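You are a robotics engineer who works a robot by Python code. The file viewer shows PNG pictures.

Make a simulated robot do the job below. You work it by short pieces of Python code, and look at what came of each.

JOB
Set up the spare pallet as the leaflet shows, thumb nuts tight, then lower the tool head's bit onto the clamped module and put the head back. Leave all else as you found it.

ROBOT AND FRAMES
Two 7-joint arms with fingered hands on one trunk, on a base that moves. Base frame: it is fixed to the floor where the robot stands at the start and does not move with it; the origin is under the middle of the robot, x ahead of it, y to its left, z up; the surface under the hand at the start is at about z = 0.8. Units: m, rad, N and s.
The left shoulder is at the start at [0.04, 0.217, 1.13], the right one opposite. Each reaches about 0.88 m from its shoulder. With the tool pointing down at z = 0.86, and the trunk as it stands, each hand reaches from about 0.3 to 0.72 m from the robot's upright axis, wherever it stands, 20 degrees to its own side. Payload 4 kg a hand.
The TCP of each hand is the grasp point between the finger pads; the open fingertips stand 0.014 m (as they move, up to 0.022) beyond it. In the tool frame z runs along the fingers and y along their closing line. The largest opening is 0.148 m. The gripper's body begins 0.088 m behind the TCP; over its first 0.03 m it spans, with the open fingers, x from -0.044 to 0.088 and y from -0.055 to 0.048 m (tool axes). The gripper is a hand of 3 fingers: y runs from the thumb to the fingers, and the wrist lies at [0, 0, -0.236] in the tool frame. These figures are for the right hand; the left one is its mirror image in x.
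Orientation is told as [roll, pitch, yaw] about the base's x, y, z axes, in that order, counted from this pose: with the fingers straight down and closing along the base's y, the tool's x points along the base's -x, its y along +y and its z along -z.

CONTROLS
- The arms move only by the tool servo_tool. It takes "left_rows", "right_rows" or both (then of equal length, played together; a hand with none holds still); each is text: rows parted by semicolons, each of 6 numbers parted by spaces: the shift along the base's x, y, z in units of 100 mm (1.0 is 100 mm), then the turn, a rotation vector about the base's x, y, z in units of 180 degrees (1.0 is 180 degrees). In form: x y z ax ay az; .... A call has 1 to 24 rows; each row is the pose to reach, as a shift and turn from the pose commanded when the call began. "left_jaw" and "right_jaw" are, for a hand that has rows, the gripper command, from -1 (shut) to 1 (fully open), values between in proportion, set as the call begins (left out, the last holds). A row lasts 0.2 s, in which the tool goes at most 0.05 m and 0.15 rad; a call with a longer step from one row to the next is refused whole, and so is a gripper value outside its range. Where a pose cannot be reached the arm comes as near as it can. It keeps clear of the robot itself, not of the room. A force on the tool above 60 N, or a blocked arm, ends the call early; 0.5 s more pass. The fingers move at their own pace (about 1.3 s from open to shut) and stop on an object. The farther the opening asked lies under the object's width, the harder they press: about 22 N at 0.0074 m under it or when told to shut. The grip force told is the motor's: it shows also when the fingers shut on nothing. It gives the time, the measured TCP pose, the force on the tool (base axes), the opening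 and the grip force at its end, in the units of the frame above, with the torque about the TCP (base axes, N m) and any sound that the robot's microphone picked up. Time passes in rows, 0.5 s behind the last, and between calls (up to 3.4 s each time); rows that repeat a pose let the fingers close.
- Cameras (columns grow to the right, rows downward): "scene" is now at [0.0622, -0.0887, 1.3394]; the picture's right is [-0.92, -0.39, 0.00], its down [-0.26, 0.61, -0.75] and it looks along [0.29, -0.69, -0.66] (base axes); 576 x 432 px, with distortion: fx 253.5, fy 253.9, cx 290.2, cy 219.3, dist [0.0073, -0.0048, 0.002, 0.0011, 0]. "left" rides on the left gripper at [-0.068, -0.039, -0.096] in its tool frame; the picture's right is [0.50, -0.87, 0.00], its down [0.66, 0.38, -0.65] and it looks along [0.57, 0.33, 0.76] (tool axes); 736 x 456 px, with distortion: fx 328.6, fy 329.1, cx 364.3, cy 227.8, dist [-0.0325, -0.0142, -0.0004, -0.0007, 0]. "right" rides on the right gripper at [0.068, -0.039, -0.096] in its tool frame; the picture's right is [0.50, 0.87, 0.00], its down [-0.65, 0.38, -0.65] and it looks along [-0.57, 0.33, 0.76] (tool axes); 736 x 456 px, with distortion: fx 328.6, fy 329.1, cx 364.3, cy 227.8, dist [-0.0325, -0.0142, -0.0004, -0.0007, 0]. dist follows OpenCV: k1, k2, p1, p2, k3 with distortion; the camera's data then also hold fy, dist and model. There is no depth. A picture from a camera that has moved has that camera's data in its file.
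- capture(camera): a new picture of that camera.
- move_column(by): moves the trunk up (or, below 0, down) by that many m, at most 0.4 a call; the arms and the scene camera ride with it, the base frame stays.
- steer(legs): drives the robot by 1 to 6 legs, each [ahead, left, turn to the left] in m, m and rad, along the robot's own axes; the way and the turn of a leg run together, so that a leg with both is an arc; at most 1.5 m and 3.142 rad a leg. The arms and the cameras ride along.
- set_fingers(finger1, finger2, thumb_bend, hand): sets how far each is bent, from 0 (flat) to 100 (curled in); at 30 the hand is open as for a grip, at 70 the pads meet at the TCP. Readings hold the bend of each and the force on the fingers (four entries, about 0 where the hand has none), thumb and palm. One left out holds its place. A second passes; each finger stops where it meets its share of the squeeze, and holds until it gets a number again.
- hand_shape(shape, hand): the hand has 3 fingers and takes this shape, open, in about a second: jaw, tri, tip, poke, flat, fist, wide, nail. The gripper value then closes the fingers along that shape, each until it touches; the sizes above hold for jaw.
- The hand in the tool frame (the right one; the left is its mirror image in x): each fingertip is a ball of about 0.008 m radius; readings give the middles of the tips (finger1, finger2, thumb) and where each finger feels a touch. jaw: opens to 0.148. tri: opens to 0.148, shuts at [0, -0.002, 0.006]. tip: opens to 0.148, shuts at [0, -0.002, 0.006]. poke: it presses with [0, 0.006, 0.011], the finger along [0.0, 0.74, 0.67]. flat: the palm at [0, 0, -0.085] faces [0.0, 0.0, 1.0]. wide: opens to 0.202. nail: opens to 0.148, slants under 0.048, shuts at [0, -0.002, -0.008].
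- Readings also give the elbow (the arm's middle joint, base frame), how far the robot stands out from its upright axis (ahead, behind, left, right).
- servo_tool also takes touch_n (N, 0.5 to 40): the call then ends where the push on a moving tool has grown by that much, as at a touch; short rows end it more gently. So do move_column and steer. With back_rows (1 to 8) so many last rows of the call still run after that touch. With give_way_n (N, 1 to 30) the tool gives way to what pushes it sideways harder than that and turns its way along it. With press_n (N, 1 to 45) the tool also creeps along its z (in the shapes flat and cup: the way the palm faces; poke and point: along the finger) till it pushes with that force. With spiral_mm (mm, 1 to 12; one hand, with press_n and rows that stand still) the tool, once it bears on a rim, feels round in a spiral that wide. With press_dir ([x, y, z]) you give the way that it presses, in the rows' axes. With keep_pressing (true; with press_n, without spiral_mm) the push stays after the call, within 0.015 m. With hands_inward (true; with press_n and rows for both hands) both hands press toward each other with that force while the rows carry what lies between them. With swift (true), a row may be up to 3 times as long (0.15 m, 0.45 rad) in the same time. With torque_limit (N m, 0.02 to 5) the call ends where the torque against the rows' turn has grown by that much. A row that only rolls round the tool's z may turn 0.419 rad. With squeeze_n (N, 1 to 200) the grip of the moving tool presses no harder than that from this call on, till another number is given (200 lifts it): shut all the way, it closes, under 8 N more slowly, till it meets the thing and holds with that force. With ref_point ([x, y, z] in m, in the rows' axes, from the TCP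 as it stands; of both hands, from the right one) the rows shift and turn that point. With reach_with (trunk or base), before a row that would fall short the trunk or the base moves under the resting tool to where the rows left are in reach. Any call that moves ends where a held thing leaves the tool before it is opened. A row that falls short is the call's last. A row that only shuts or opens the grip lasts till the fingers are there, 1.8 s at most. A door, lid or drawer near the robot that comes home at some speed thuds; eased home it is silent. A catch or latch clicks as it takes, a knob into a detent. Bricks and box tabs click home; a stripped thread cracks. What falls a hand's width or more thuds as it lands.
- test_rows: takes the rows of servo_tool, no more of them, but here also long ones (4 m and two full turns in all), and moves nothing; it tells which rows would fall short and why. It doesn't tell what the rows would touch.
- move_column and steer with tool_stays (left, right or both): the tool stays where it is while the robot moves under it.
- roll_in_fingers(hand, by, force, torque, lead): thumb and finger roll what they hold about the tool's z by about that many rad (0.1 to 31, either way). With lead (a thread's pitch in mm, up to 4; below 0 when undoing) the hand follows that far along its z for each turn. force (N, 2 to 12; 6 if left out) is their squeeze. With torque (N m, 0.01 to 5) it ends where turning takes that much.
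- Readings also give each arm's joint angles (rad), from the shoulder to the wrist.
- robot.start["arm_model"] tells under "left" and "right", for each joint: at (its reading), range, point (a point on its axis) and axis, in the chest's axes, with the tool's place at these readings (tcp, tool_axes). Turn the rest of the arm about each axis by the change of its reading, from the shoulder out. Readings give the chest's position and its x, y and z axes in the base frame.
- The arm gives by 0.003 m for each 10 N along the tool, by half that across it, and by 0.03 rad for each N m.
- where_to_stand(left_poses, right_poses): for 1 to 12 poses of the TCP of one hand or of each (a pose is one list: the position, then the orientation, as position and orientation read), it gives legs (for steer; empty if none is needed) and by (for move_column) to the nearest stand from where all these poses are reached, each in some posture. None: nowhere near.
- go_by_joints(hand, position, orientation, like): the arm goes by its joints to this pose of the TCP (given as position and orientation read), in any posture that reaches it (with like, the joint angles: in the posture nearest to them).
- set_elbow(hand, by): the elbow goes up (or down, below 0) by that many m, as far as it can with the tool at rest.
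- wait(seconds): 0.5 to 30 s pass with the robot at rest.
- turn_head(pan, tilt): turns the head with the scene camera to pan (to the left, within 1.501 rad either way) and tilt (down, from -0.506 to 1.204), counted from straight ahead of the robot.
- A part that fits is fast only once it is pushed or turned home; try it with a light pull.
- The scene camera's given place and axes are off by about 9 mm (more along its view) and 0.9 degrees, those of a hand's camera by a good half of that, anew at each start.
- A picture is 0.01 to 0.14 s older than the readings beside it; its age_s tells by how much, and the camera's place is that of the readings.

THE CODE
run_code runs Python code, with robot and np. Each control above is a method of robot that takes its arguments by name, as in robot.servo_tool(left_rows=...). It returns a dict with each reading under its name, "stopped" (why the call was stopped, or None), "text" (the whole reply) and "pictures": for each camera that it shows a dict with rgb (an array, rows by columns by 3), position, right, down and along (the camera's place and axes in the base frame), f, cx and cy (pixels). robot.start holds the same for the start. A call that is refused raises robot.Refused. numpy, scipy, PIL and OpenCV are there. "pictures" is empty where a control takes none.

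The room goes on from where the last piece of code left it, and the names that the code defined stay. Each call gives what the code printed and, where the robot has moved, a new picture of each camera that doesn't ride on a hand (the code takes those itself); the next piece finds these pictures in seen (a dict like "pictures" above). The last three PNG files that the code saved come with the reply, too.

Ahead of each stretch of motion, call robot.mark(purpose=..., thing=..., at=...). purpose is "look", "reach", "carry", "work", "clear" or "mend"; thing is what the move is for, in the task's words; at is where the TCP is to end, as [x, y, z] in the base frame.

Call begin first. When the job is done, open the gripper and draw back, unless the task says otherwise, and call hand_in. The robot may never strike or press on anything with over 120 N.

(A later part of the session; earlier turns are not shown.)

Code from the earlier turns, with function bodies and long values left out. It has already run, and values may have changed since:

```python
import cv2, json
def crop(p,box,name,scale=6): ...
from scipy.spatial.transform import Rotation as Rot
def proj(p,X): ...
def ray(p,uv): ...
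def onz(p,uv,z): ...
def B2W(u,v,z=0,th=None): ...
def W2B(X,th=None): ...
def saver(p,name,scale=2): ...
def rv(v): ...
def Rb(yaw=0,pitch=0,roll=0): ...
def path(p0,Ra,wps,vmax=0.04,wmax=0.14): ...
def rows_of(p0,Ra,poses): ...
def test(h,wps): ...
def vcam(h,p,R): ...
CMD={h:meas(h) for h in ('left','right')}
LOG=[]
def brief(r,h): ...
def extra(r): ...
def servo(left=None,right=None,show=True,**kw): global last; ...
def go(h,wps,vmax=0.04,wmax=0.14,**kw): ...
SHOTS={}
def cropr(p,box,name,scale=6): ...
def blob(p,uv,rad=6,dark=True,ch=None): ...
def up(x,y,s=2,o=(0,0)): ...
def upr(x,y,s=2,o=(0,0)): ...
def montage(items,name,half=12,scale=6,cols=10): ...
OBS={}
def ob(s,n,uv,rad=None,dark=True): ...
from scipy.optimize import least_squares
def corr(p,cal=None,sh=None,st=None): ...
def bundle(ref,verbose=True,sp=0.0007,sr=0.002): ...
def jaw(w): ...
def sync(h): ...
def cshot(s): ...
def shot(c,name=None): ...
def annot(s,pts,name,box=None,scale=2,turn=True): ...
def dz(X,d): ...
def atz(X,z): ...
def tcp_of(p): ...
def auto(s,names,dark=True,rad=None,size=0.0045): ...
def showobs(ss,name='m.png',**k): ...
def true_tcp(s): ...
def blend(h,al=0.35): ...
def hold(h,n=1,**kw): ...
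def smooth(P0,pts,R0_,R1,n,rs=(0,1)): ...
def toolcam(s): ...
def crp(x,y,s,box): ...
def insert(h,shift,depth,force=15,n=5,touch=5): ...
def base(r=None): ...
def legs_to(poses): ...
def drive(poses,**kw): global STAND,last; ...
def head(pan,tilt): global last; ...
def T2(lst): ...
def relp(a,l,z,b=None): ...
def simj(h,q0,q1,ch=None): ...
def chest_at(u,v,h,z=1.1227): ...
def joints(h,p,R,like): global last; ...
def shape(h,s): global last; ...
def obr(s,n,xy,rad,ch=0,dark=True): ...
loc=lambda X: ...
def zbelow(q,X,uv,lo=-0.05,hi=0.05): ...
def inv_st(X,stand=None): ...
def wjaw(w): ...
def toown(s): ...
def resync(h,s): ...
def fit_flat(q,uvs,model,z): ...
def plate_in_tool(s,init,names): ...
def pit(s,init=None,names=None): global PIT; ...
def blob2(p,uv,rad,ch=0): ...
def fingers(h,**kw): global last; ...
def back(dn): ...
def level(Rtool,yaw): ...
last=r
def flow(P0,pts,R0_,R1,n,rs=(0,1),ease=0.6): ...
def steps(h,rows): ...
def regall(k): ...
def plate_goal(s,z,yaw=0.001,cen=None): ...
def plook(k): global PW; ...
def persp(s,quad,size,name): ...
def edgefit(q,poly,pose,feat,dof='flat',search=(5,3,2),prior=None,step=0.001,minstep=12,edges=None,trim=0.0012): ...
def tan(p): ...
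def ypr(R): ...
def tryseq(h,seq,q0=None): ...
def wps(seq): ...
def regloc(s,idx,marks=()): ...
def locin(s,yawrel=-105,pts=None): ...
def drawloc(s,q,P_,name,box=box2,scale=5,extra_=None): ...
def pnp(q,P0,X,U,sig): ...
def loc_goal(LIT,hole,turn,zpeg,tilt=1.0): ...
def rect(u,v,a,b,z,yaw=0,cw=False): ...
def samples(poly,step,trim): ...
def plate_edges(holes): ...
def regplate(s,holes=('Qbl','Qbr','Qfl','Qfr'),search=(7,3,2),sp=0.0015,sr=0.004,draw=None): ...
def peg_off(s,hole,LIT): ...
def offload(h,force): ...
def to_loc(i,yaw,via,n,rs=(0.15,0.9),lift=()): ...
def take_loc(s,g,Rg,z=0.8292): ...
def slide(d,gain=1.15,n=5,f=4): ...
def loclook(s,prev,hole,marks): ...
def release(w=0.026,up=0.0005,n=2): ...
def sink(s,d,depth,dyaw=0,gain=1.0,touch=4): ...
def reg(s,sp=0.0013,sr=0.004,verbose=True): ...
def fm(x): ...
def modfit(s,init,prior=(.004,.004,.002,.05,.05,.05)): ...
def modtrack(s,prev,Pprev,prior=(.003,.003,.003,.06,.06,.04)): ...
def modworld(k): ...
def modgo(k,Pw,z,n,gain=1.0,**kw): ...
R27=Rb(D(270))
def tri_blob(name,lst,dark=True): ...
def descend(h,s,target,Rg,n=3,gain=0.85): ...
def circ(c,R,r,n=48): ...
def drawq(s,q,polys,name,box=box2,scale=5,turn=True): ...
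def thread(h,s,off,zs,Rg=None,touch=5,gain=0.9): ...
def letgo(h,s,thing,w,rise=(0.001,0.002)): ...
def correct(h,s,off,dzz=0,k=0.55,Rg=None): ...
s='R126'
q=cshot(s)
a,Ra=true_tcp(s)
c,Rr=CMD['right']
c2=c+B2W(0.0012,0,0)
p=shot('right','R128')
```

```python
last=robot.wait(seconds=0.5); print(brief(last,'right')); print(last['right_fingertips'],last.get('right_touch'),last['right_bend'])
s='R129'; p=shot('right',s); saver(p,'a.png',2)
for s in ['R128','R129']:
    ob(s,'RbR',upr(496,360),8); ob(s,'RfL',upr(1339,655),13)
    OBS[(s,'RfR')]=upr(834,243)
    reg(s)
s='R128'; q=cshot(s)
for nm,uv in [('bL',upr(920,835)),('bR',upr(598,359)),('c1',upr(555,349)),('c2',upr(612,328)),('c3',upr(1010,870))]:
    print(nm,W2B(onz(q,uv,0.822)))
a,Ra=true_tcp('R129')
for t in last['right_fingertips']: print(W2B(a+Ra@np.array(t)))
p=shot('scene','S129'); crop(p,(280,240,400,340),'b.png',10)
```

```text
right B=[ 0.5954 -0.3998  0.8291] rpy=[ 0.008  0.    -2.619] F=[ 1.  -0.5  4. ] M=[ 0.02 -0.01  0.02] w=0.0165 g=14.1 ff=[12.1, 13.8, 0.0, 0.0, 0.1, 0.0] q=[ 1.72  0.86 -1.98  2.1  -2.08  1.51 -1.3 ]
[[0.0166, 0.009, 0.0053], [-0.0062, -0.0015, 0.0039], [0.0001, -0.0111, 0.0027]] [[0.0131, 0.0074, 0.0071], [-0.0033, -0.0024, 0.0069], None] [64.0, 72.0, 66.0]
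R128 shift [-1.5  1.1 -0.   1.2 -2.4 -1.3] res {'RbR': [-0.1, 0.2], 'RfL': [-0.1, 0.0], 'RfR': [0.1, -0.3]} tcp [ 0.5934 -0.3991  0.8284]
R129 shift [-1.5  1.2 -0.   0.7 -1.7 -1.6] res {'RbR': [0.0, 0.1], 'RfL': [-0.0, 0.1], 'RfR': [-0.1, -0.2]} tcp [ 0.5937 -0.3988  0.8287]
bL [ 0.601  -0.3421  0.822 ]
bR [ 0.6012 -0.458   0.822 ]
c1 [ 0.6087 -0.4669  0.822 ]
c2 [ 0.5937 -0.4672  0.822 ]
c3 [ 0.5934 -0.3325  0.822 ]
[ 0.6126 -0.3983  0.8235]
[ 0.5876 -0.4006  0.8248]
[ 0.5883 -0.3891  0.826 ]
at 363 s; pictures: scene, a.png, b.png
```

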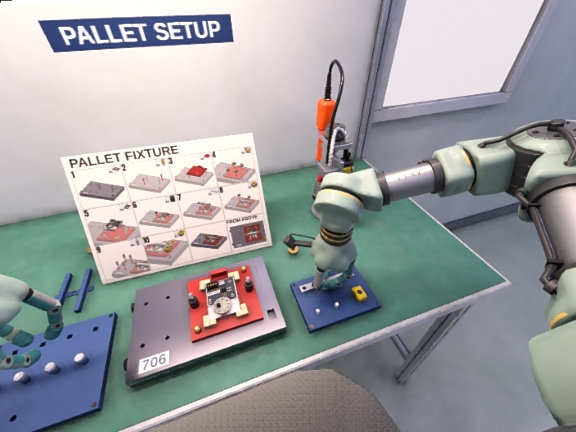

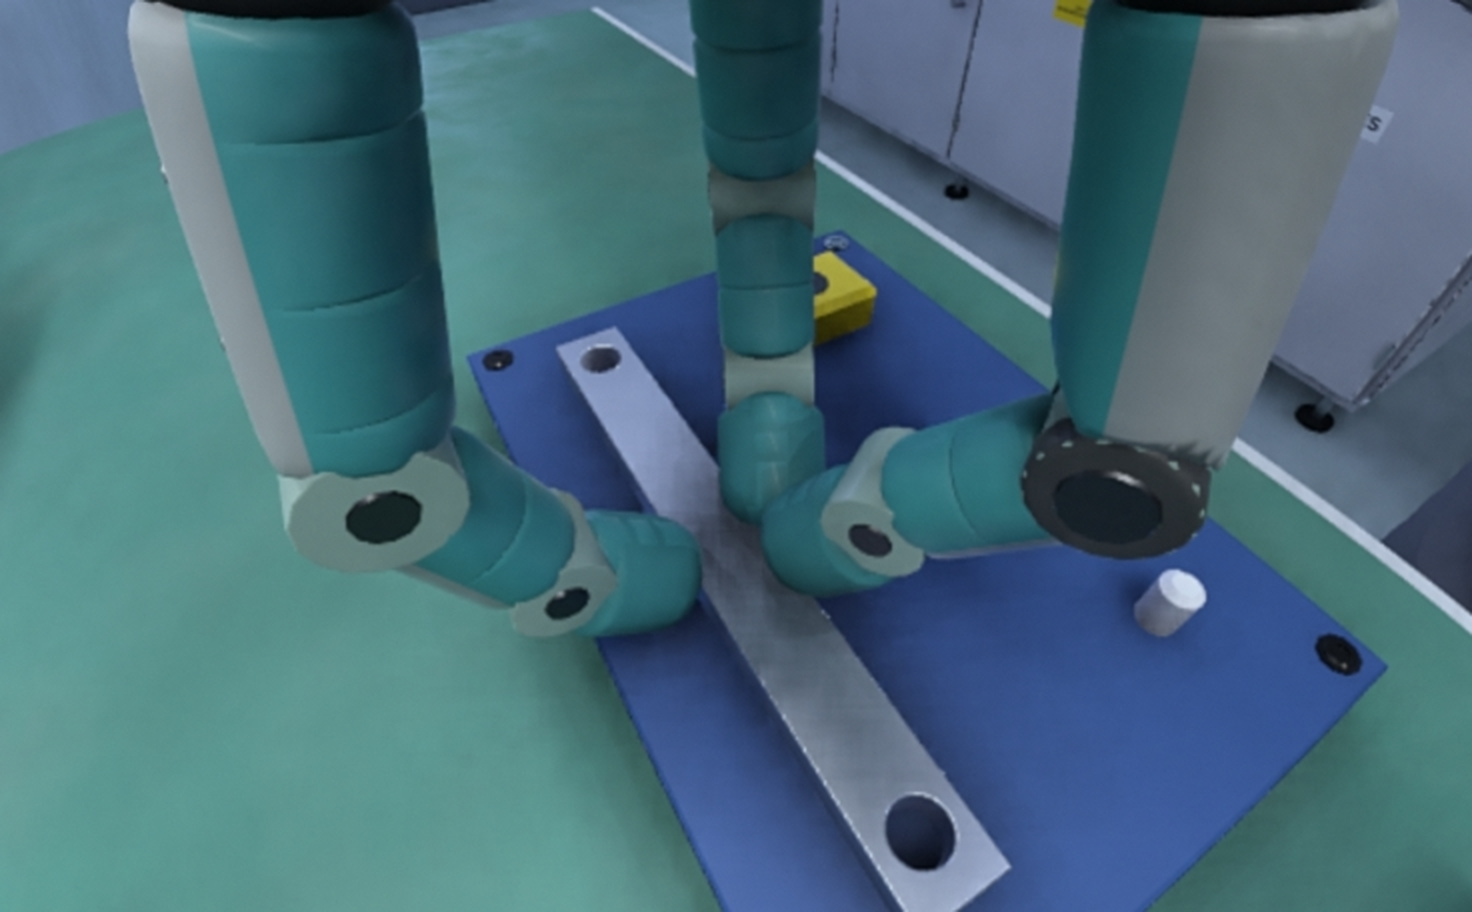

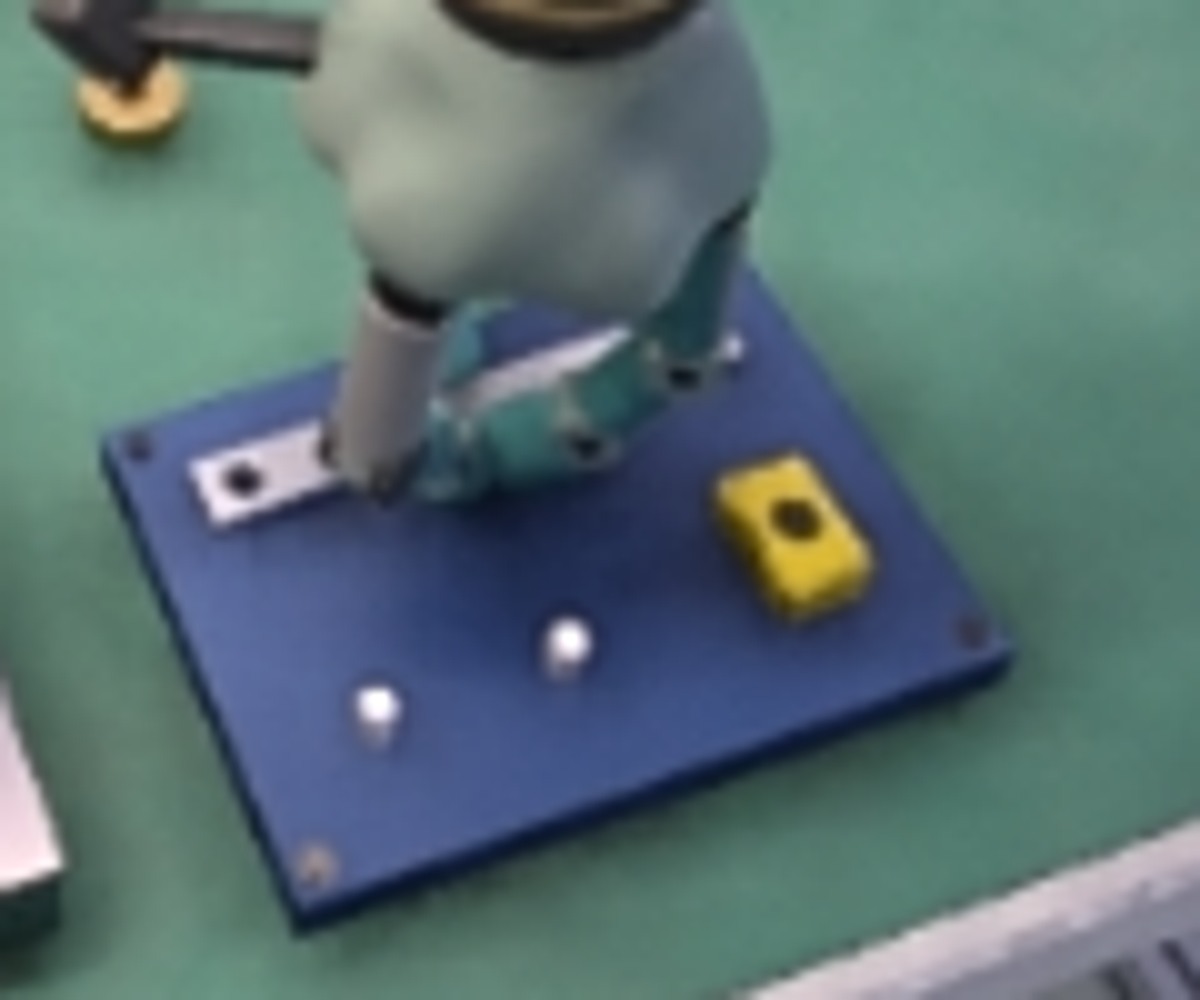

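```python
for i,r in enumerate(LOG):
    for h in ('left','right'):
        if r.get(h+'_shape') in ('nail','tip','tri'):
            print(i,h,r['clock'],r[h+'_shape'],r[h+'_gripper_width'],r[h+'_fingertips'],r[h+'_bend'],r.get(h+'_touch'),r[h+'_finger forces'],np.round(W2B(r[h+'_position']),4))
print(len(LOG))
print({k:(v if not isinstance(v,(dict,list)) or len(str(v))<300 else '...') for k,v in robot.start.items() if k!='text'})
```

```text
148
{'stopped': None, 'clock': 0.0, 'left_position': [0.4527, -0.0126, 1.0181], 'left_orientation': [0.001, 0.002, 0.003], 'left_force': [0.0, 0.3, 0.4], 'left_moment': [-0.01, 0.04, -0.03], 'left_gripper_width': 0.1478, 'left_grip_force': 0.1, 'left_shape': 'jaw', 'left_bend': [30.0, 30.0, 30.0], 'left_finger forces': [0.1, 0.0, 0.1, 0.0, 0.0, 0.0], 'left_fingertips': [[-0.0708, 0.0412, 0.0073], [0.0707, 0.0414, 0.0059], [0.0001, -0.0821, 0.0065]], 'left_joint angles': [1.792, 0.204, -1.461, 1.656, -2.059, 2.103, -0.808], 'left_elbow': [0.3956, 0.2619, 1.2125], 'right_position': [0.3549, -0.4161, 0.9243], 'right_orientation': [0.0, 0.0, 0.001], 'right_force': [0.1, 1.0, 0.1], 'right_moment': [0.0, -0.01, -0.02], 'right_gripper_width': 0.1479, 'right_grip_force': 0.0, 'right_shape': 'jaw', 'right_bend': [30.0, 30.0, 30.0], 'right_finger forces': [0.0, 0.0, 0.0, 0.1, 0.1, 0.0], 'right_fingertips': [[0.0708, 0.0402, 0.0058], [-0.0703, 0.0402, 0.0061], [-0.0002, -0.0815, 0.0063]], 'right_joint angles': [-0.382, 1.993, 0.187, 2.142, -1.744, 1.393, 1.822], 'right_elbow': [0.1241, -0.5496, 1.2608], 'trunk travel left (down, up)': [-0.3, 0.206], 'robot x, y, heading': [0.0005, -0.0044, 0.001], 'stands out': [0.547, 0.276, 0.317, 0.63], 'chest position': [0.0037, -0.001, 1.1282], 'chest axes': [[1.0, 0.0, -0.0039], [0.0, 1.0, 0.0019], [0.0039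, -0.0019, 1.0]], 'head pan, tilt': [-1.164, 0.717], 'pictures': '...', 'arm_model': '...'}
at 363 s; pictures: none, as the robot has not moved
```

```python
resync('right','R129'); c,Rr=CMD['right']
robot.mark(purpose='mend',thing='clamp bar',at=list(map(float,B2W(0.6063,-0.400,0.828))))
r=servo(right=[(dz(c,0.001),Rr)],right_jaw=wjaw(0.040),show=False)
c,Rr=CMD['right']
rows=flow(c,[dz(c,0.015),B2W(0.6063,-0.400,0.855)],Rr,R27,8,rs=(0.1,1))
print(steps('right',rows))
r=servo(right=rows)
r=shape('right','nail')
p=shot('right','R130'); saver(p,'a.png',2)
```

```text
(np.float64(0.004871211766924561), np.float64(0.16710675108573503))
Traceback (most recent call last):
  File "code195", line 7, in <module>
    r=servo(right=rows)
  File "code16", line 20, in servo
    r=robot.servo_tool(**a,**kw); last=r; LOG.append(r)
Refused: row 4 steps farther than a row can; nothing moved
at 364 s; pictures: scene
```

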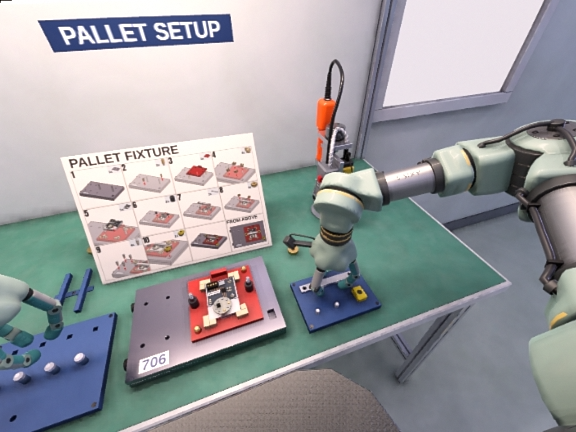

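```python
c,Rr=CMD['right']
rows=[(dz(c,0.010),Rr)]+flow(dz(c,0.010),[B2W(0.6063,-0.400,0.855)],Rr,R27,8,ease=0.3)
print(steps('right',rows))
r=servo(right=rows)
r=shape('right','nail')
p=shot('right','R130'); saver(p,'a.png',2)
```

```text
(np.float64(0.010000000000000009), np.float64(0.1403701768872427))
right B=[ 0.6082 -0.4001  0.8537] rpy=[-0.001 -0.006 -1.568] F=[ 0.1 -0.1 -0.9] M=[ 0.01  0.02 -0.03] w=0.0401 g=0.0 ff=[0.0, 0.0, 0.1, 0.1, 0.0, 0.0] q=[ 1.86  0.83 -2.08  2.06 -1.96  1.45 -2.38]
  t=366.1 stopped=None right joints allow a turn about the tool's z of: [5.934, -0.698]
nail [[0.0702, 0.0404, 0.0071], [-0.0706, 0.0398, 0.0082], [0.0001, -0.081, 0.0069]] [30.0, 31.0, 32.0] 0.1428
at 367 s; pictures: scene, a.png
```

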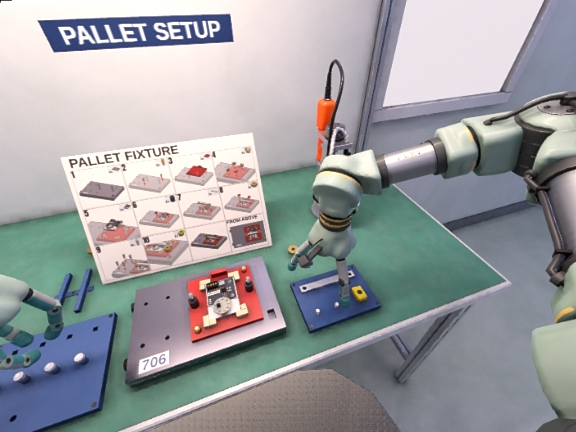

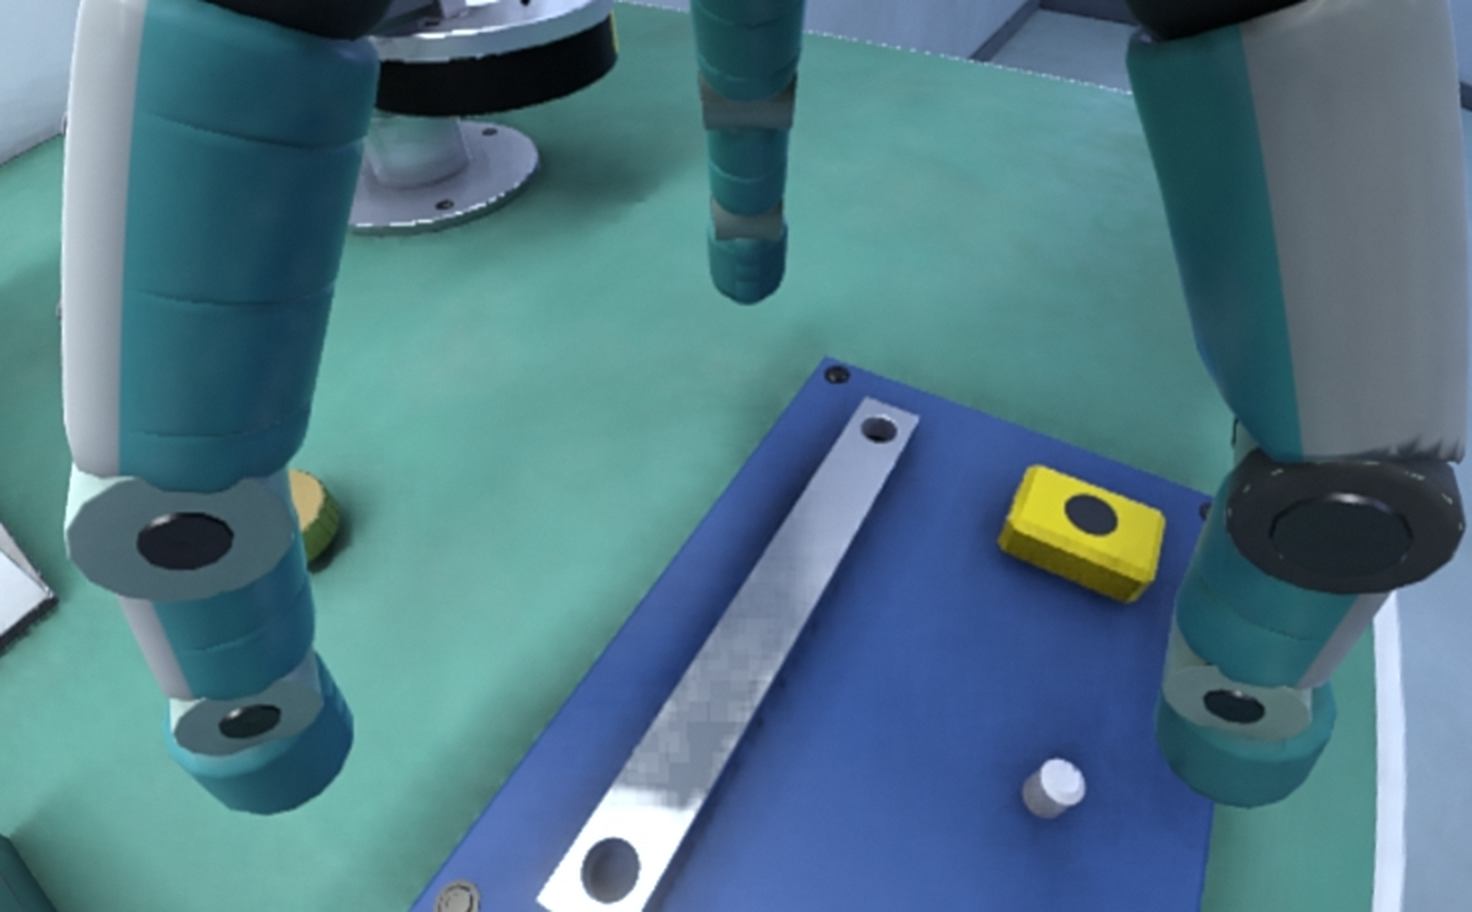

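```python
s='R130'
ob(s,'RbR',upr(837,374),7); OBS[(s,'RbL')]=upr(457,903)
OBS[(s,'Tk2')]=upr(445,204); OBS[(s,'Tk1')]=upr(490,131)
reg(s); q=cshot(s)
for nm,uv in [('bL',upr(611,870)),('bR',upr(878,428)),('c1',upr(867,397)),('c2',upr(919,417)),('c3',upr(537,900))]:
    print(nm,W2B(onz(q,uv,0.822)))
c,Rr=CMD['right']
robot.mark(purpose='reach',thing='clamp bar',at=list(map(float,B2W(0.6063,-0.400,0.826))))
r=servo(right=[(dz(c,0.001),Rr)]*4+[(dz(c,-0.004),Rr),(dz(c,-0.009),Rr),(dz(c,-0.012),Rr)],right_jaw=jaw(0.038))
print(last['right_fingertips'],last['right_bend'])
p=shot('right','R131'); saver(p,'a.png',2)
p=shot('scene','S131'); crop(p,(280,240,400,340),'b.png',10)
```

```text
R130 shift [-1.9  0.5  0.   2.1  0.8  2.6] res {'RbR': [-0.5, -0.1], 'RbL': [0.1, 0.1], 'Tk2': [-0.1, 0.1], 'Tk1': [0.5, -0.2]} tcp [ 0.6062 -0.4008  0.853 ]
bL [ 0.6003 -0.3424  0.822 ]
bR [ 0.6009 -0.4585  0.822 ]
c1 [ 0.608  -0.4679  0.822 ]
c2 [ 0.5929 -0.4678  0.822 ]
c3 [ 0.608  -0.3326  0.822 ]
right B=[ 0.6089 -0.3994  0.8427] rpy=[-0.001 -0.006 -1.568] F=[-0.1  0.4  0.9] M=[-0.01 -0.01  0.  ] w=0.0476 g=0.1 ff=[0.1, 0.0, 0.0, 0.0, 0.0, 0.0] q=[ 1.83  0.82 -2.08  2.05 -1.97  1.43 -2.36]
  t=369.1 stopped=None right joints allow a turn about the tool's z of: [5.934, -0.698]
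[[0.0239, 0.0131, -0.0079], [-0.0242, 0.0136, -0.0076], [-0.0005, -0.0286, -0.0064]] [64.0, 63.0, 49.0]
at 369 s; pictures: scene, a.png, b.png
```

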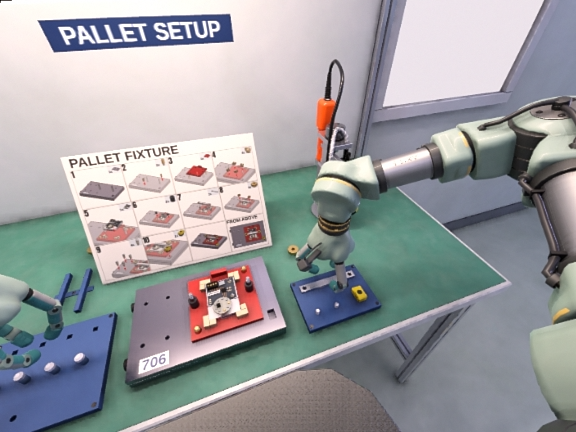

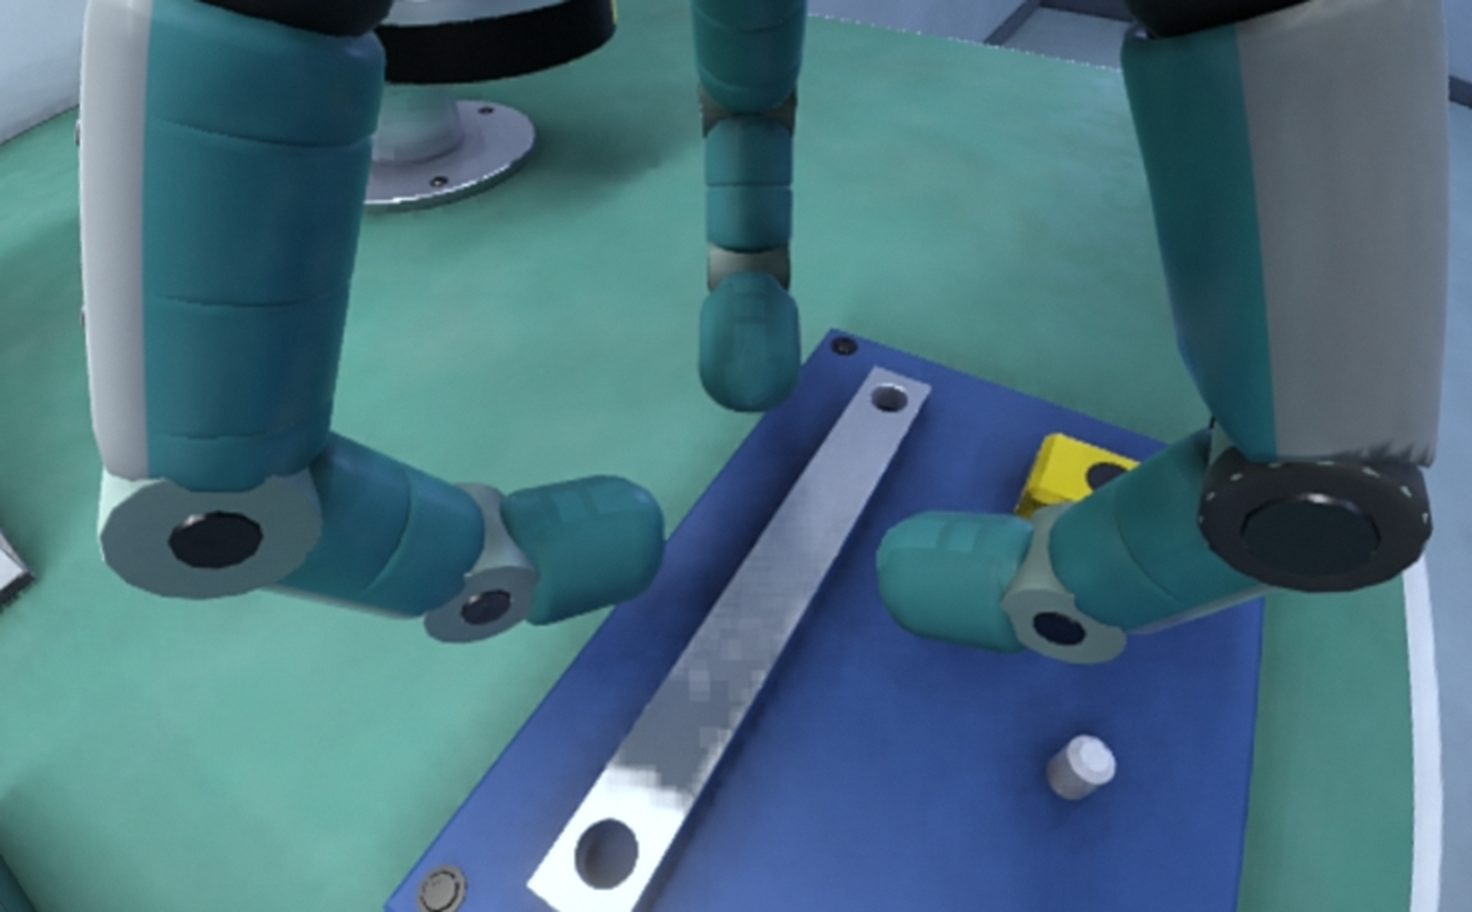

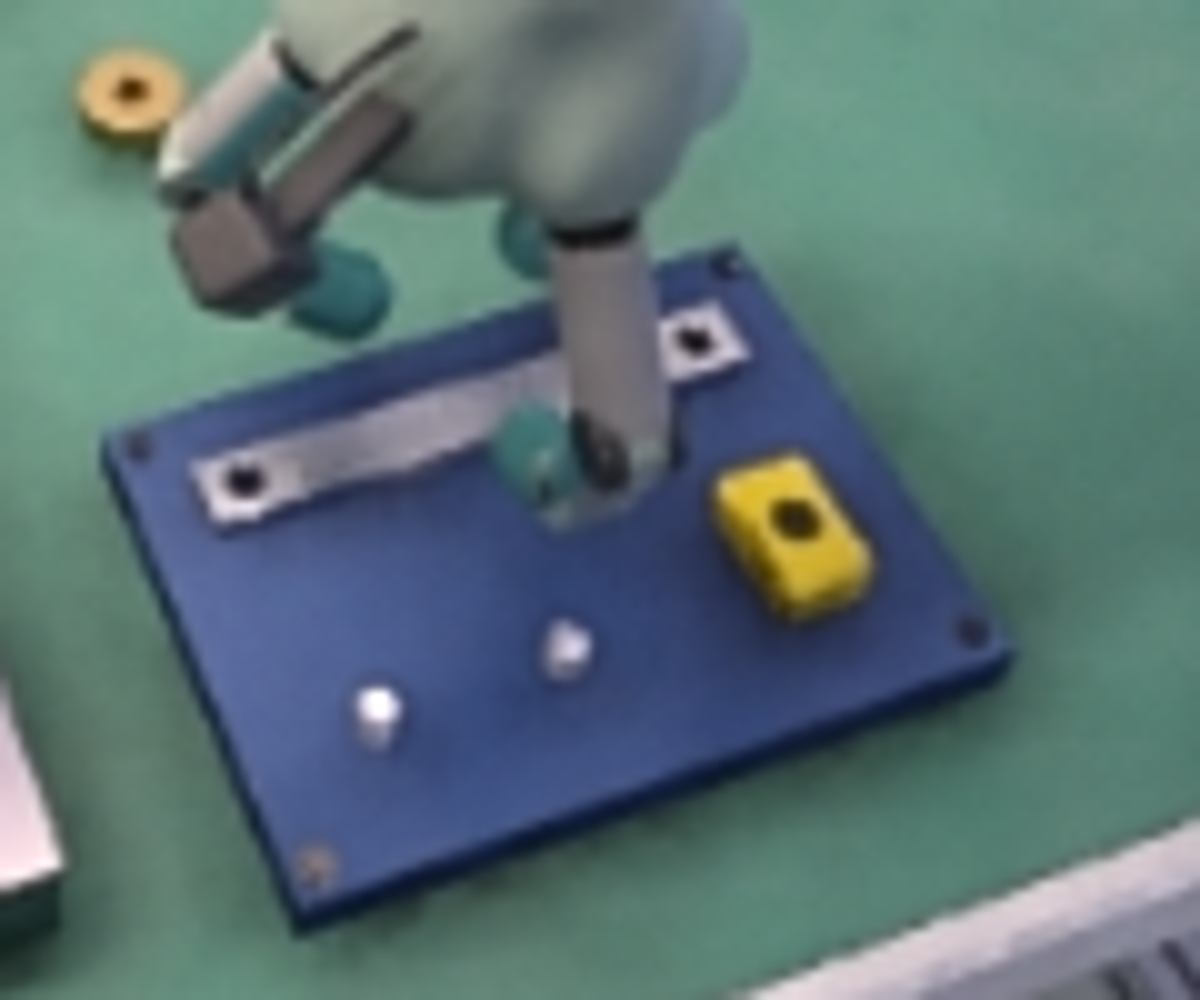

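```python
q=toolcam('R131')
def onplane(q,uv,n,d):
    r_=ray(q,uv); n=np.array(n,float); t=(d-q['position']@n)/(r_@n); return q['position']+t*r_
for nm,uv,x in [('DIP',upr(1058,627),0.009),('PIP',upr(1310,533),0.011),('DIPlow',upr(1085,662),0.009),('DIPout',upr(1125,645),0.009),('midlow',upr(1262,592),0.006),('tipend',upr(877,565),0.0),('tiplow',upr(940,640),0.004),('tiplow2',upr(1010,650),0.004),('tiptop',upr(935,512),-0.004)]:
    print(nm,np.round(onplane(q,uv,[1,0,0],x),4))
s='R131'
ob(s,'RbR',upr(844,346),7); ob(s,'RbL',upr(441,889),14,dark=False); OBS[(s,'RbL')]=upr(441,889)
OBS[(s,'Tk2')]=upr(438,182); OBS[(s,'Tk1')]=upr(486,110)
reg(s); q=cshot(s)
for nm,uv in [('bL',upr(606,853)),('bR',upr(889,397))]:
    print(nm,W2B(onz(q,uv,0.822)))
X,e=T2([('R131',upr(1091,758)),('R126',upr(983,424)),('R130',upr(1061,780)),('R120',upr(768,737))]); print('peg',W2B(X),e)
X,e=T2([('R131',upr(1091,758)),('R126',upr(983,424)),('R130',upr(1061,780))]); print('peg',W2B(X),e)
```

```text
DIP [ 0.009  -0.0506 -0.0157]
PIP [ 0.011  -0.0621 -0.048 ]
DIPlow [ 0.009  -0.056  -0.0107]
DIPout [ 0.009  -0.0581 -0.0181]
midlow [ 0.006  -0.0659 -0.0332]
tipend [ 0.     -0.0242  0.0027]
tiplow [ 0.004  -0.0385  0.0097]
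tiplow2 [ 0.004  -0.0485  0.0029]
tiptop [-0.004  -0.03   -0.0119]
R131 shift [-2.8  2.1 -0.3  1.4  0.5  0.7] res {'RbR': [-0.2, -0.1], 'RbL': [0.0, -0.1], 'Tk2': [-0.6, 0.5], 'Tk1': [0.7, -0.4]} tcp [ 0.6064 -0.3998  0.8425]
bL [ 0.6003 -0.3424  0.822 ]
bR [ 0.6004 -0.4588  0.822 ]
peg [ 0.5444 -0.3753  0.8377] [array([ 15.5, -33.1]), array([-33.3, -10.6]), array([ 15.3, -33.3]), array([-23.3,  80.1])]
peg [ 0.539  -0.3928  0.8246] [array([0.9, 0.1]), array([0.2, 0.3]), array([-0.7, -0.6])]
at 369 s; pictures: none, as the robot has not moved
```

```python
a,Ra=toown('R131'); off=a-B2W(0.6078,-0.4005,a[2])
resync('right','R131'); c,Rr=CMD['right']; p1=c-0.9*np.r_[off[:2],0]
rows=[(atz(p1,z),R27) for z in (0.836,0.829,0.823,0.819,0.8165,0.8145,0.8125,0.811)]
r=servo(right=rows,touch_n=3)
print(last['right_fingertips'],last.get('right_touch'))
p=shot('right','R132'); saver(p,'a.png',2)
```

```text
right B=[ 0.6076 -0.4     0.8138] rpy=[-0.001 -0.006 -1.568] F=[0.5 0.9 1.9] M=[ 0.02 -0.02  0.01] w=0.0378 g=0.2 ff=[1.1, 0.6, 0.0, 0.0, 0.1, 0.0] q=[ 1.76  0.81 -2.1   2.03 -2.02  1.38 -2.34]
  t=371.9 stopped=stopped in row 8 (right hand): the force on the tool changed by as much as was asked; the commanded pose now lies on the row's line, as far along as the tool got right joints allow a turn about the tool's z of: [5.934, -0.698] | stopped in row 8 (right hand): the force on the tool changed by as much as was asked; the commanded pose now lies on the row's line, as far along as the tool got
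[[0.0235, 0.0136, -0.0082], [-0.0235, 0.0126, -0.0078], [-0.0002, -0.0266, -0.0078]] [[0.0214, 0.0093, 0.0], [-0.0178, 0.0134, -0.0002], None]
at 372 s; pictures: scene, a.png
```

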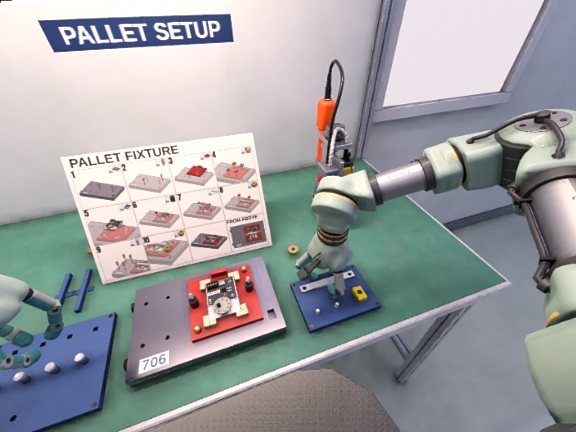

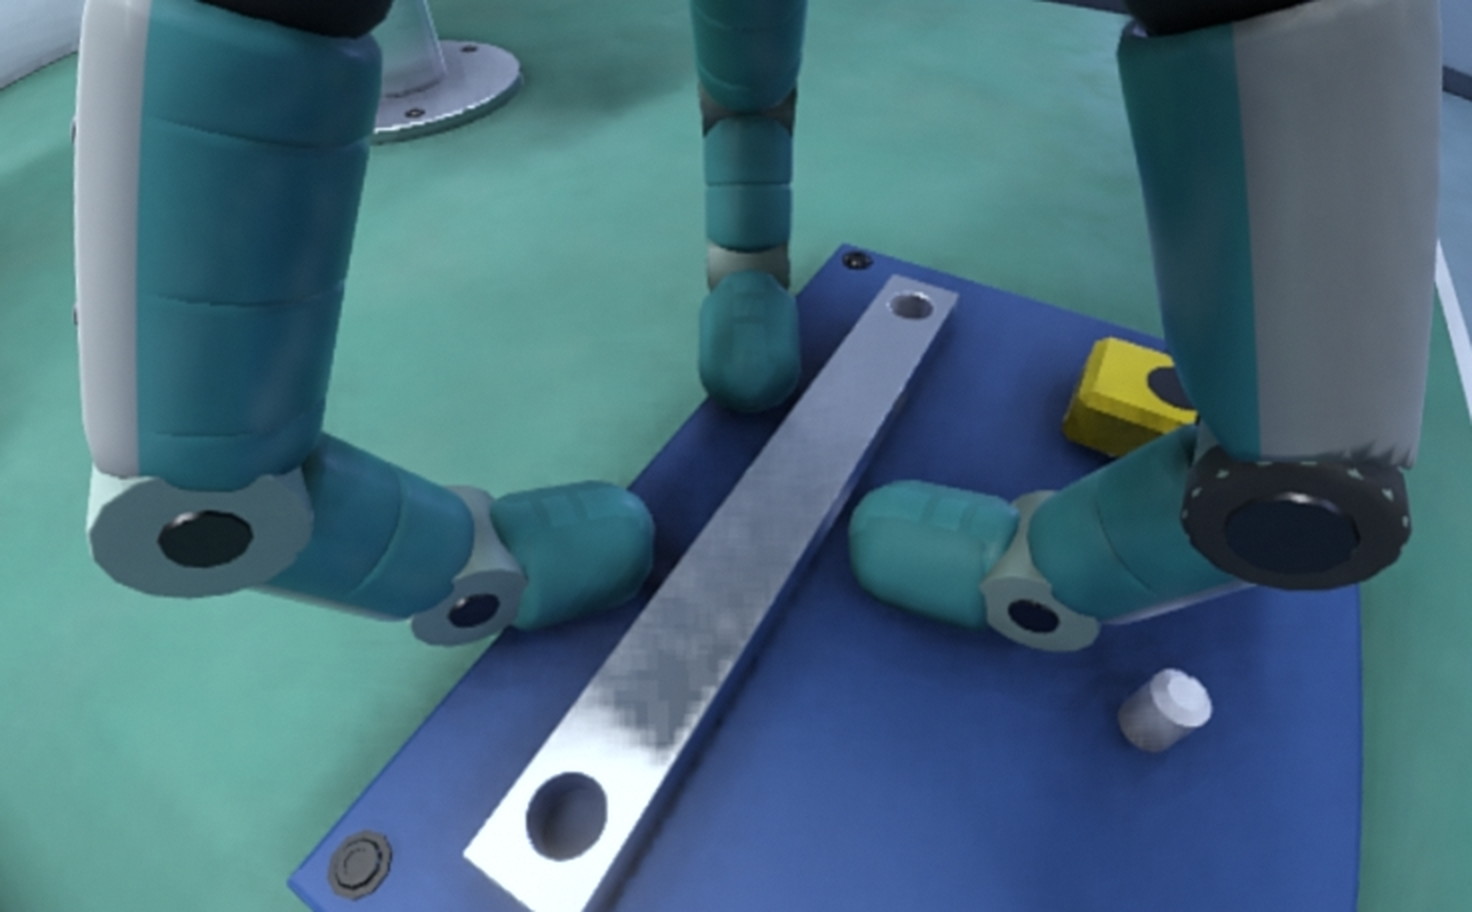

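```python
r=hold('right',3,right_jaw=-1,squeeze_n=6,press_n=3)
print(last['right_fingertips'],last.get('right_touch'),last['right_bend'])
p=shot('right','R133'); saver(p,'a.png',2)
```

```text
right B=[ 0.6095 -0.399   0.8133] rpy=[-0.003 -0.006 -1.568] F=[-0.9  0.5  3.2] M=[ 0.03  0.07 -0.01] w=0.0154 g=5.8 ff=[5.5, 3.8, 0.0, 0.0, 9.1, 0.1] q=[ 1.76  0.81 -2.1   2.03 -2.02  1.38 -2.33]
  t=374.1 stopped=None right joints allow a turn about the tool's z of: [5.934, -0.698]
[[0.006, 0.006, -0.0082], [-0.0086, 0.0058, -0.0097], [0.0002, -0.0218, -0.0088]] [[0.0025, -0.0003, -0.0062], [-0.0052, 0.0006, -0.0063], [0.0002, -0.0171, -0.0072]] [75.0, 74.0, 55.0]
at 374 s; pictures: scene, a.png
```

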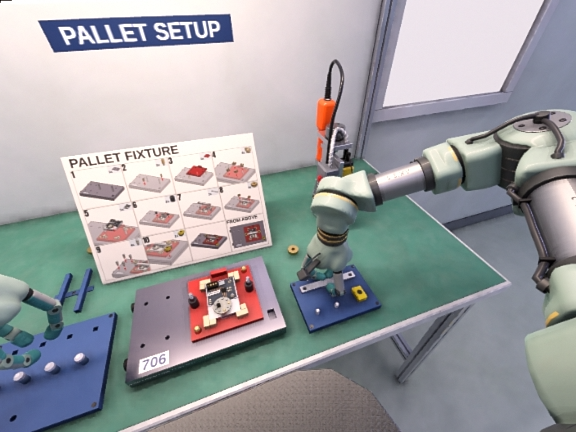

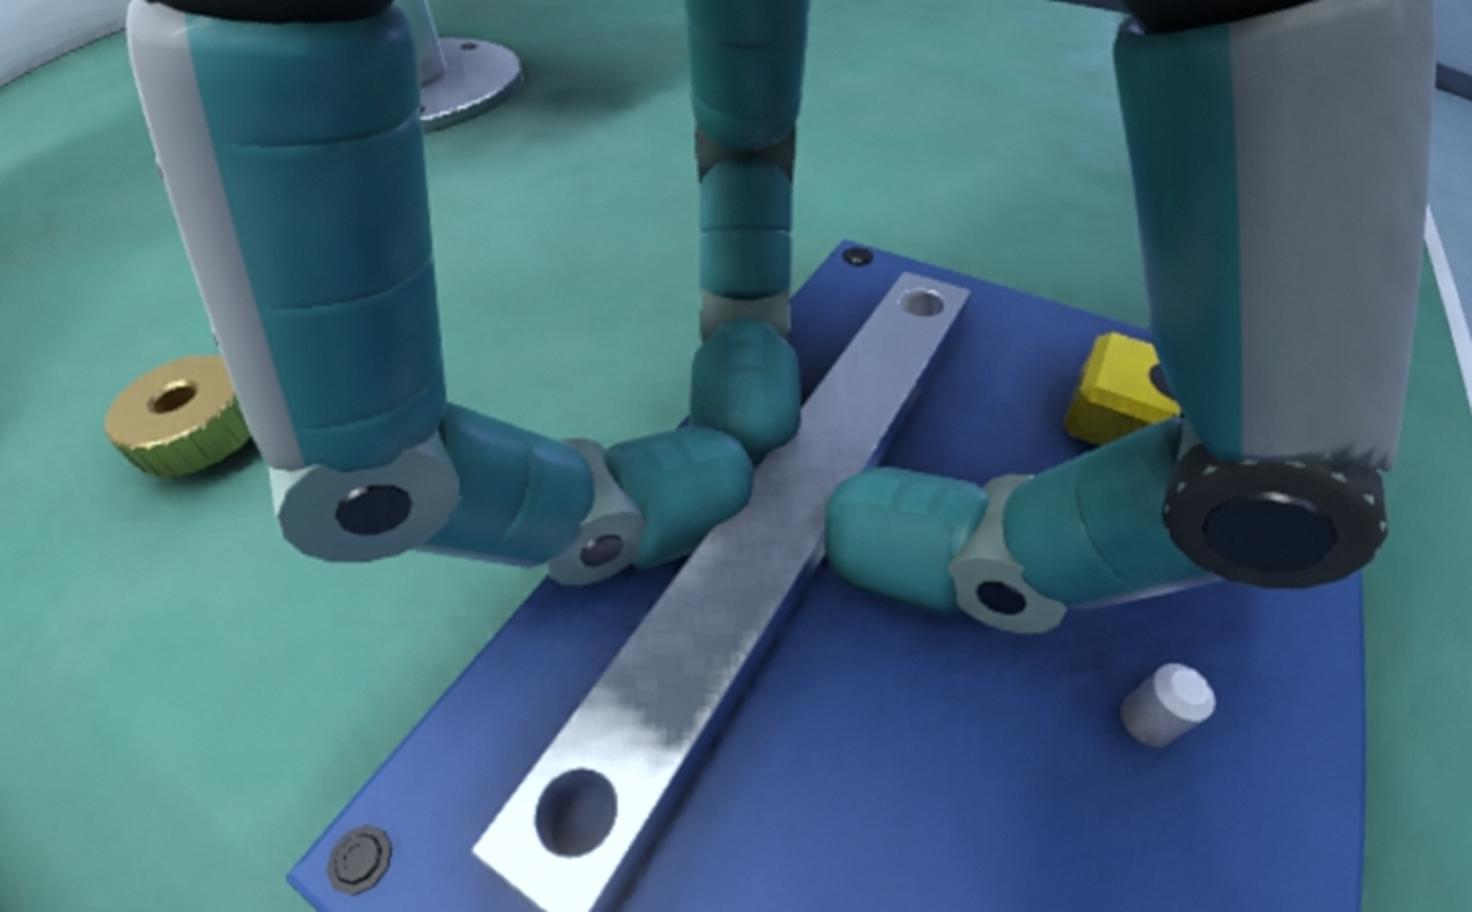

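```python
c,Rr=CMD['right']
robot.mark(purpose='carry',thing='clamp bar',at=list(map(float,B2W(0.636,-0.165,0.865))))
r=servo(right=[(dz(c,z),Rr) for z in (0.002,0.006,0.012)])
print(last['right_fingertips'],last.get('right_touch'),last['right_bend'])
p=shot('right','R134'); saver(p,'a.png',2)
```

```text
right B=[ 0.6072 -0.399   0.8233] rpy=[-0.001 -0.006 -1.57 ] F=[-0.1  0.5 -1.1] M=[ 0.01 -0.06  0.01] w=0.0143 g=5.5 ff=[5.7, 3.8, 0.0, 0.0, 7.3, 0.0] q=[ 1.78  0.81 -2.09  2.04 -2.01  1.4  -2.34]
  t=375.2 stopped=None right joints allow a turn about the tool's z of: [5.934, -0.698]
[[0.006, 0.006, -0.0082], [-0.0086, 0.0058, -0.0097], [0.0008, -0.022, -0.0078]] [[0.0029, 0.0014, -0.0058], [-0.0054, 0.0015, -0.0065], [0.0004, -0.0173, -0.0076]] [75.0, 74.0, 55.0]
at 375 s; pictures: scene, a.png
```

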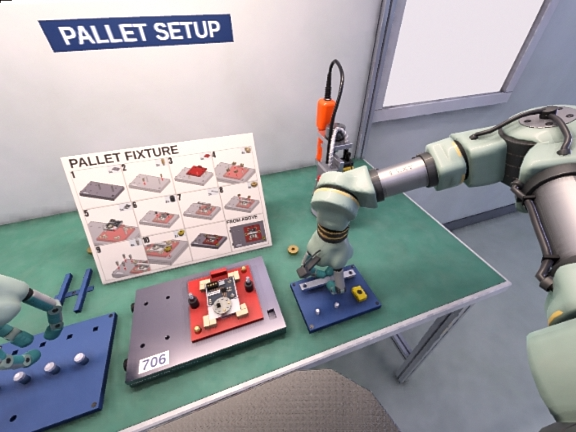

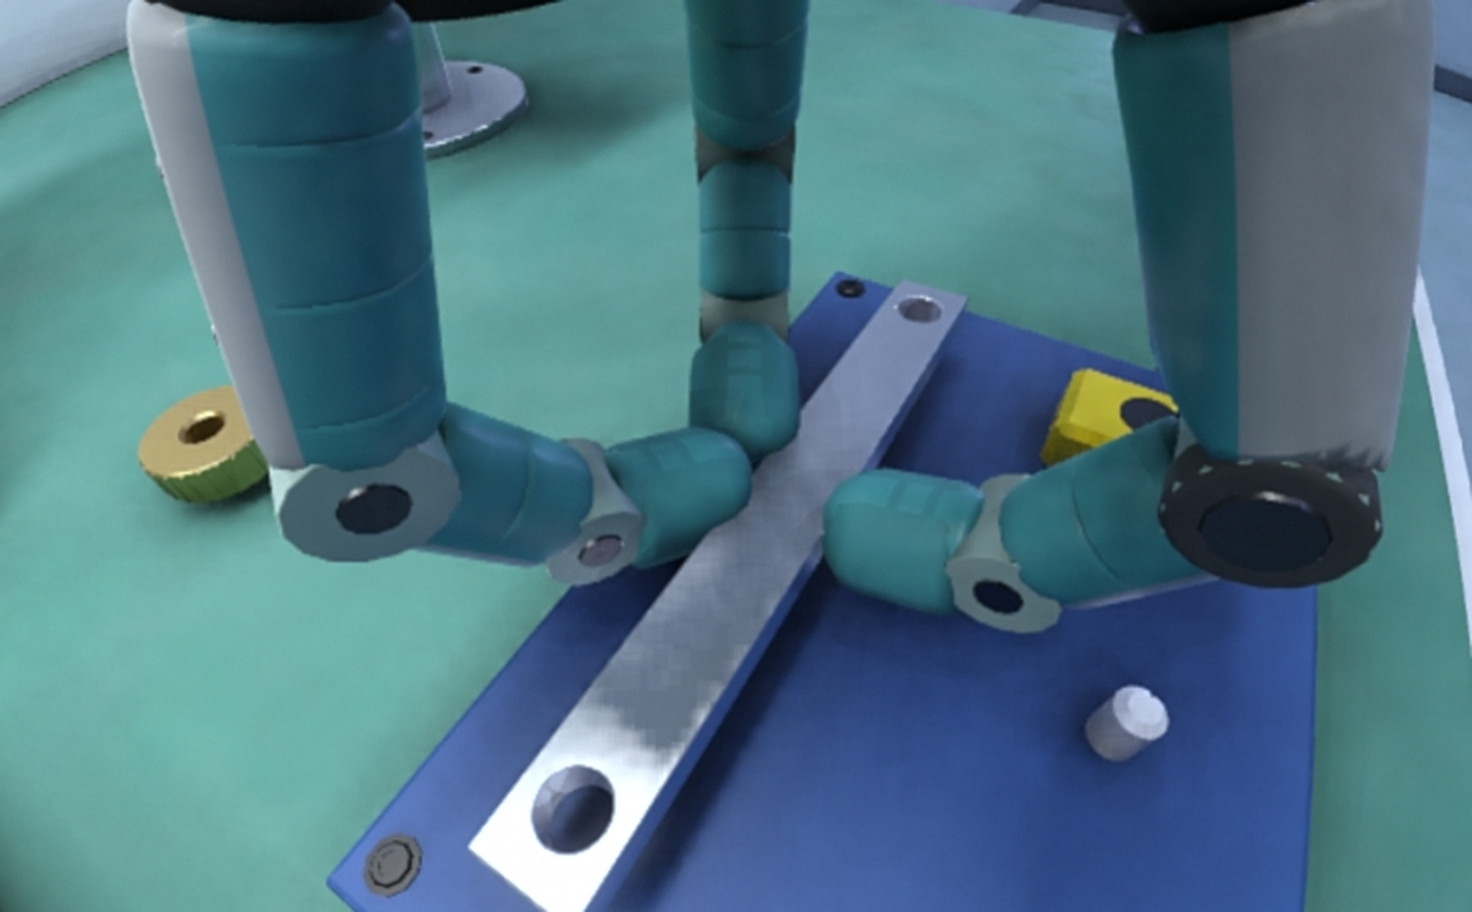

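```python
def barfit(s,hl,hr,c1=None,c2=None,c3=None,c4=None,tool=True,prior=None):
    "bar frame: x across (+ = back), y along (+ = left), z up, origin top centre"
    q=toolcam(s) if tool else cshot(s)
    M={'hl':(0,0.058,0),'hr':(0,-0.058,0),'c1':(0.0076,-0.0674,0),'c2':(-0.0076,-0.0674,0),'c3':(0.0076,0.0674,0),'c4':(-0.0076,0.0674,0)}
    O={'hl':hl,'hr':hr,'c1':c1,'c2':c2,'c3':c3,'c4':c4}; ns=[k for k in M if O[k] is not None]
    X=np.array([M[k] for k in ns]); UV=np.array([O[k] for k in ns]); t0,R0_=prior
    def f(x): return np.r_[((proj(q,t0+x[:3]+X@(R0_@rv(x[3:])).T)-UV)/0.4).ravel(),x[:3]/np.array([0.003,0.002,0.001]),x[3:]/np.array([0.05,0.03,0.05])]
    sol=least_squares(f,np.zeros(6),x_scale=0.001); x=sol.x
    return (t0+x[:3],R0_@rv(x[3:])),np.round(f(x)[:-6]*0.4,1)
s='R133'
ob(s,'RbR',upr(857,256),7); OBS[(s,'RbL')]=upr(359,860); OBS[(s,'Tk1')]=upr(469,46); reg(s)
q=cshot(s); a,Ra=true_tcp(s)
hl=onz(q,upr(577,812),0.822); hr=onz(q,upr(922,301),0.822); print(W2B(hl),W2B(hr),np.linalg.norm(hl-hr))
ey=(hl-hr)/np.linalg.norm(hl-hr); Rw=np.c_[np.cross(ey,[0,0,1]),ey,[0,0,1]]
BAR0=(Ra.T@((hl+hr)/2-a),Ra.T@Rw); print(BAR0)
B1,e=barfit('R133',upr(577,812),upr(922,301),upr(903,272),upr(970,291),upr(472,851),prior=BAR0); print(np.round(B1[0],4),np.round(Rot.from_matrix(BAR0[1].T@B1[1]).as_rotvec(),4),e)
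B2,e=barfit('R134',upr(573,809),upr(919,308),upr(902,280),upr(968,297),upr(469,847),prior=BAR0); print(np.round(B2[0],4),np.round(Rot.from_matrix(BAR0[1].T@B2[1]).as_rotvec(),4),e)
p=shot('right','R135')
A=SHOTS['R134']['rgb'][::-1,::-1]; B=p['rgb'][::-1,::-1]
def trk(A,B,x,y,h=16):
    t=cv2.cvtColor(np.ascontiguousarray(A[y-h:y+h,x-h:x+h]),cv2.COLOR_RGB2GRAY).astype(np.float32); g=cv2.cvtColor(np.ascontiguousarray(B),cv2.COLOR_RGB2GRAY).astype(np.float32)
    w=np.float32([[1,0,x-h],[0,1,y-h]]); cc,w=cv2.findTransformECC(t,g,w,cv2.MOTION_TRANSLATION); return np.round([w[0,2]-(x-h),w[1,2]-(y-h),cc],2)
print(trk(A,B,286,404,28),trk(A,B,460,154,13))
```

```text
R133 shift [-1.6 -0.2 -1.   3.3 -1.   2.2] res {'RbR': [-0.5, -0.2], 'RbL': [0.0, 0.1], 'Tk1': [0.5, -0.1]} tcp [ 0.6072 -0.4002  0.8127]
[ 0.5993 -0.343   0.822 ] [ 0.5988 -0.4596  0.822 ] 0.11663077408839786
(array([-0.0011, -0.0082, -0.0092]), array([[-0.0092,  1.    ,  0.0015],
       [ 1.    ,  0.0092, -0.0027],
       [-0.0027,  0.0015, -1.    ]]))
[-0.0006 -0.0086 -0.0104] [0.0152 0.0125 0.0037] [ 0.1  0.1  0.1 -0.5 -0.6  0.2  0.5  0.2 -0.1 -0.1]
[-0.0006 -0.0081 -0.0093] [ 0.0274  0.038  -0.0014] [ 0.1  0.1 -0.4 -0.3 -0.3  0.3  0.6 -0.  -0.  -0.1]
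[-0.01  0.    1.  ] [-0.02 -0.02  1.  ]
at 375 s; pictures: none, as the robot has not moved
```

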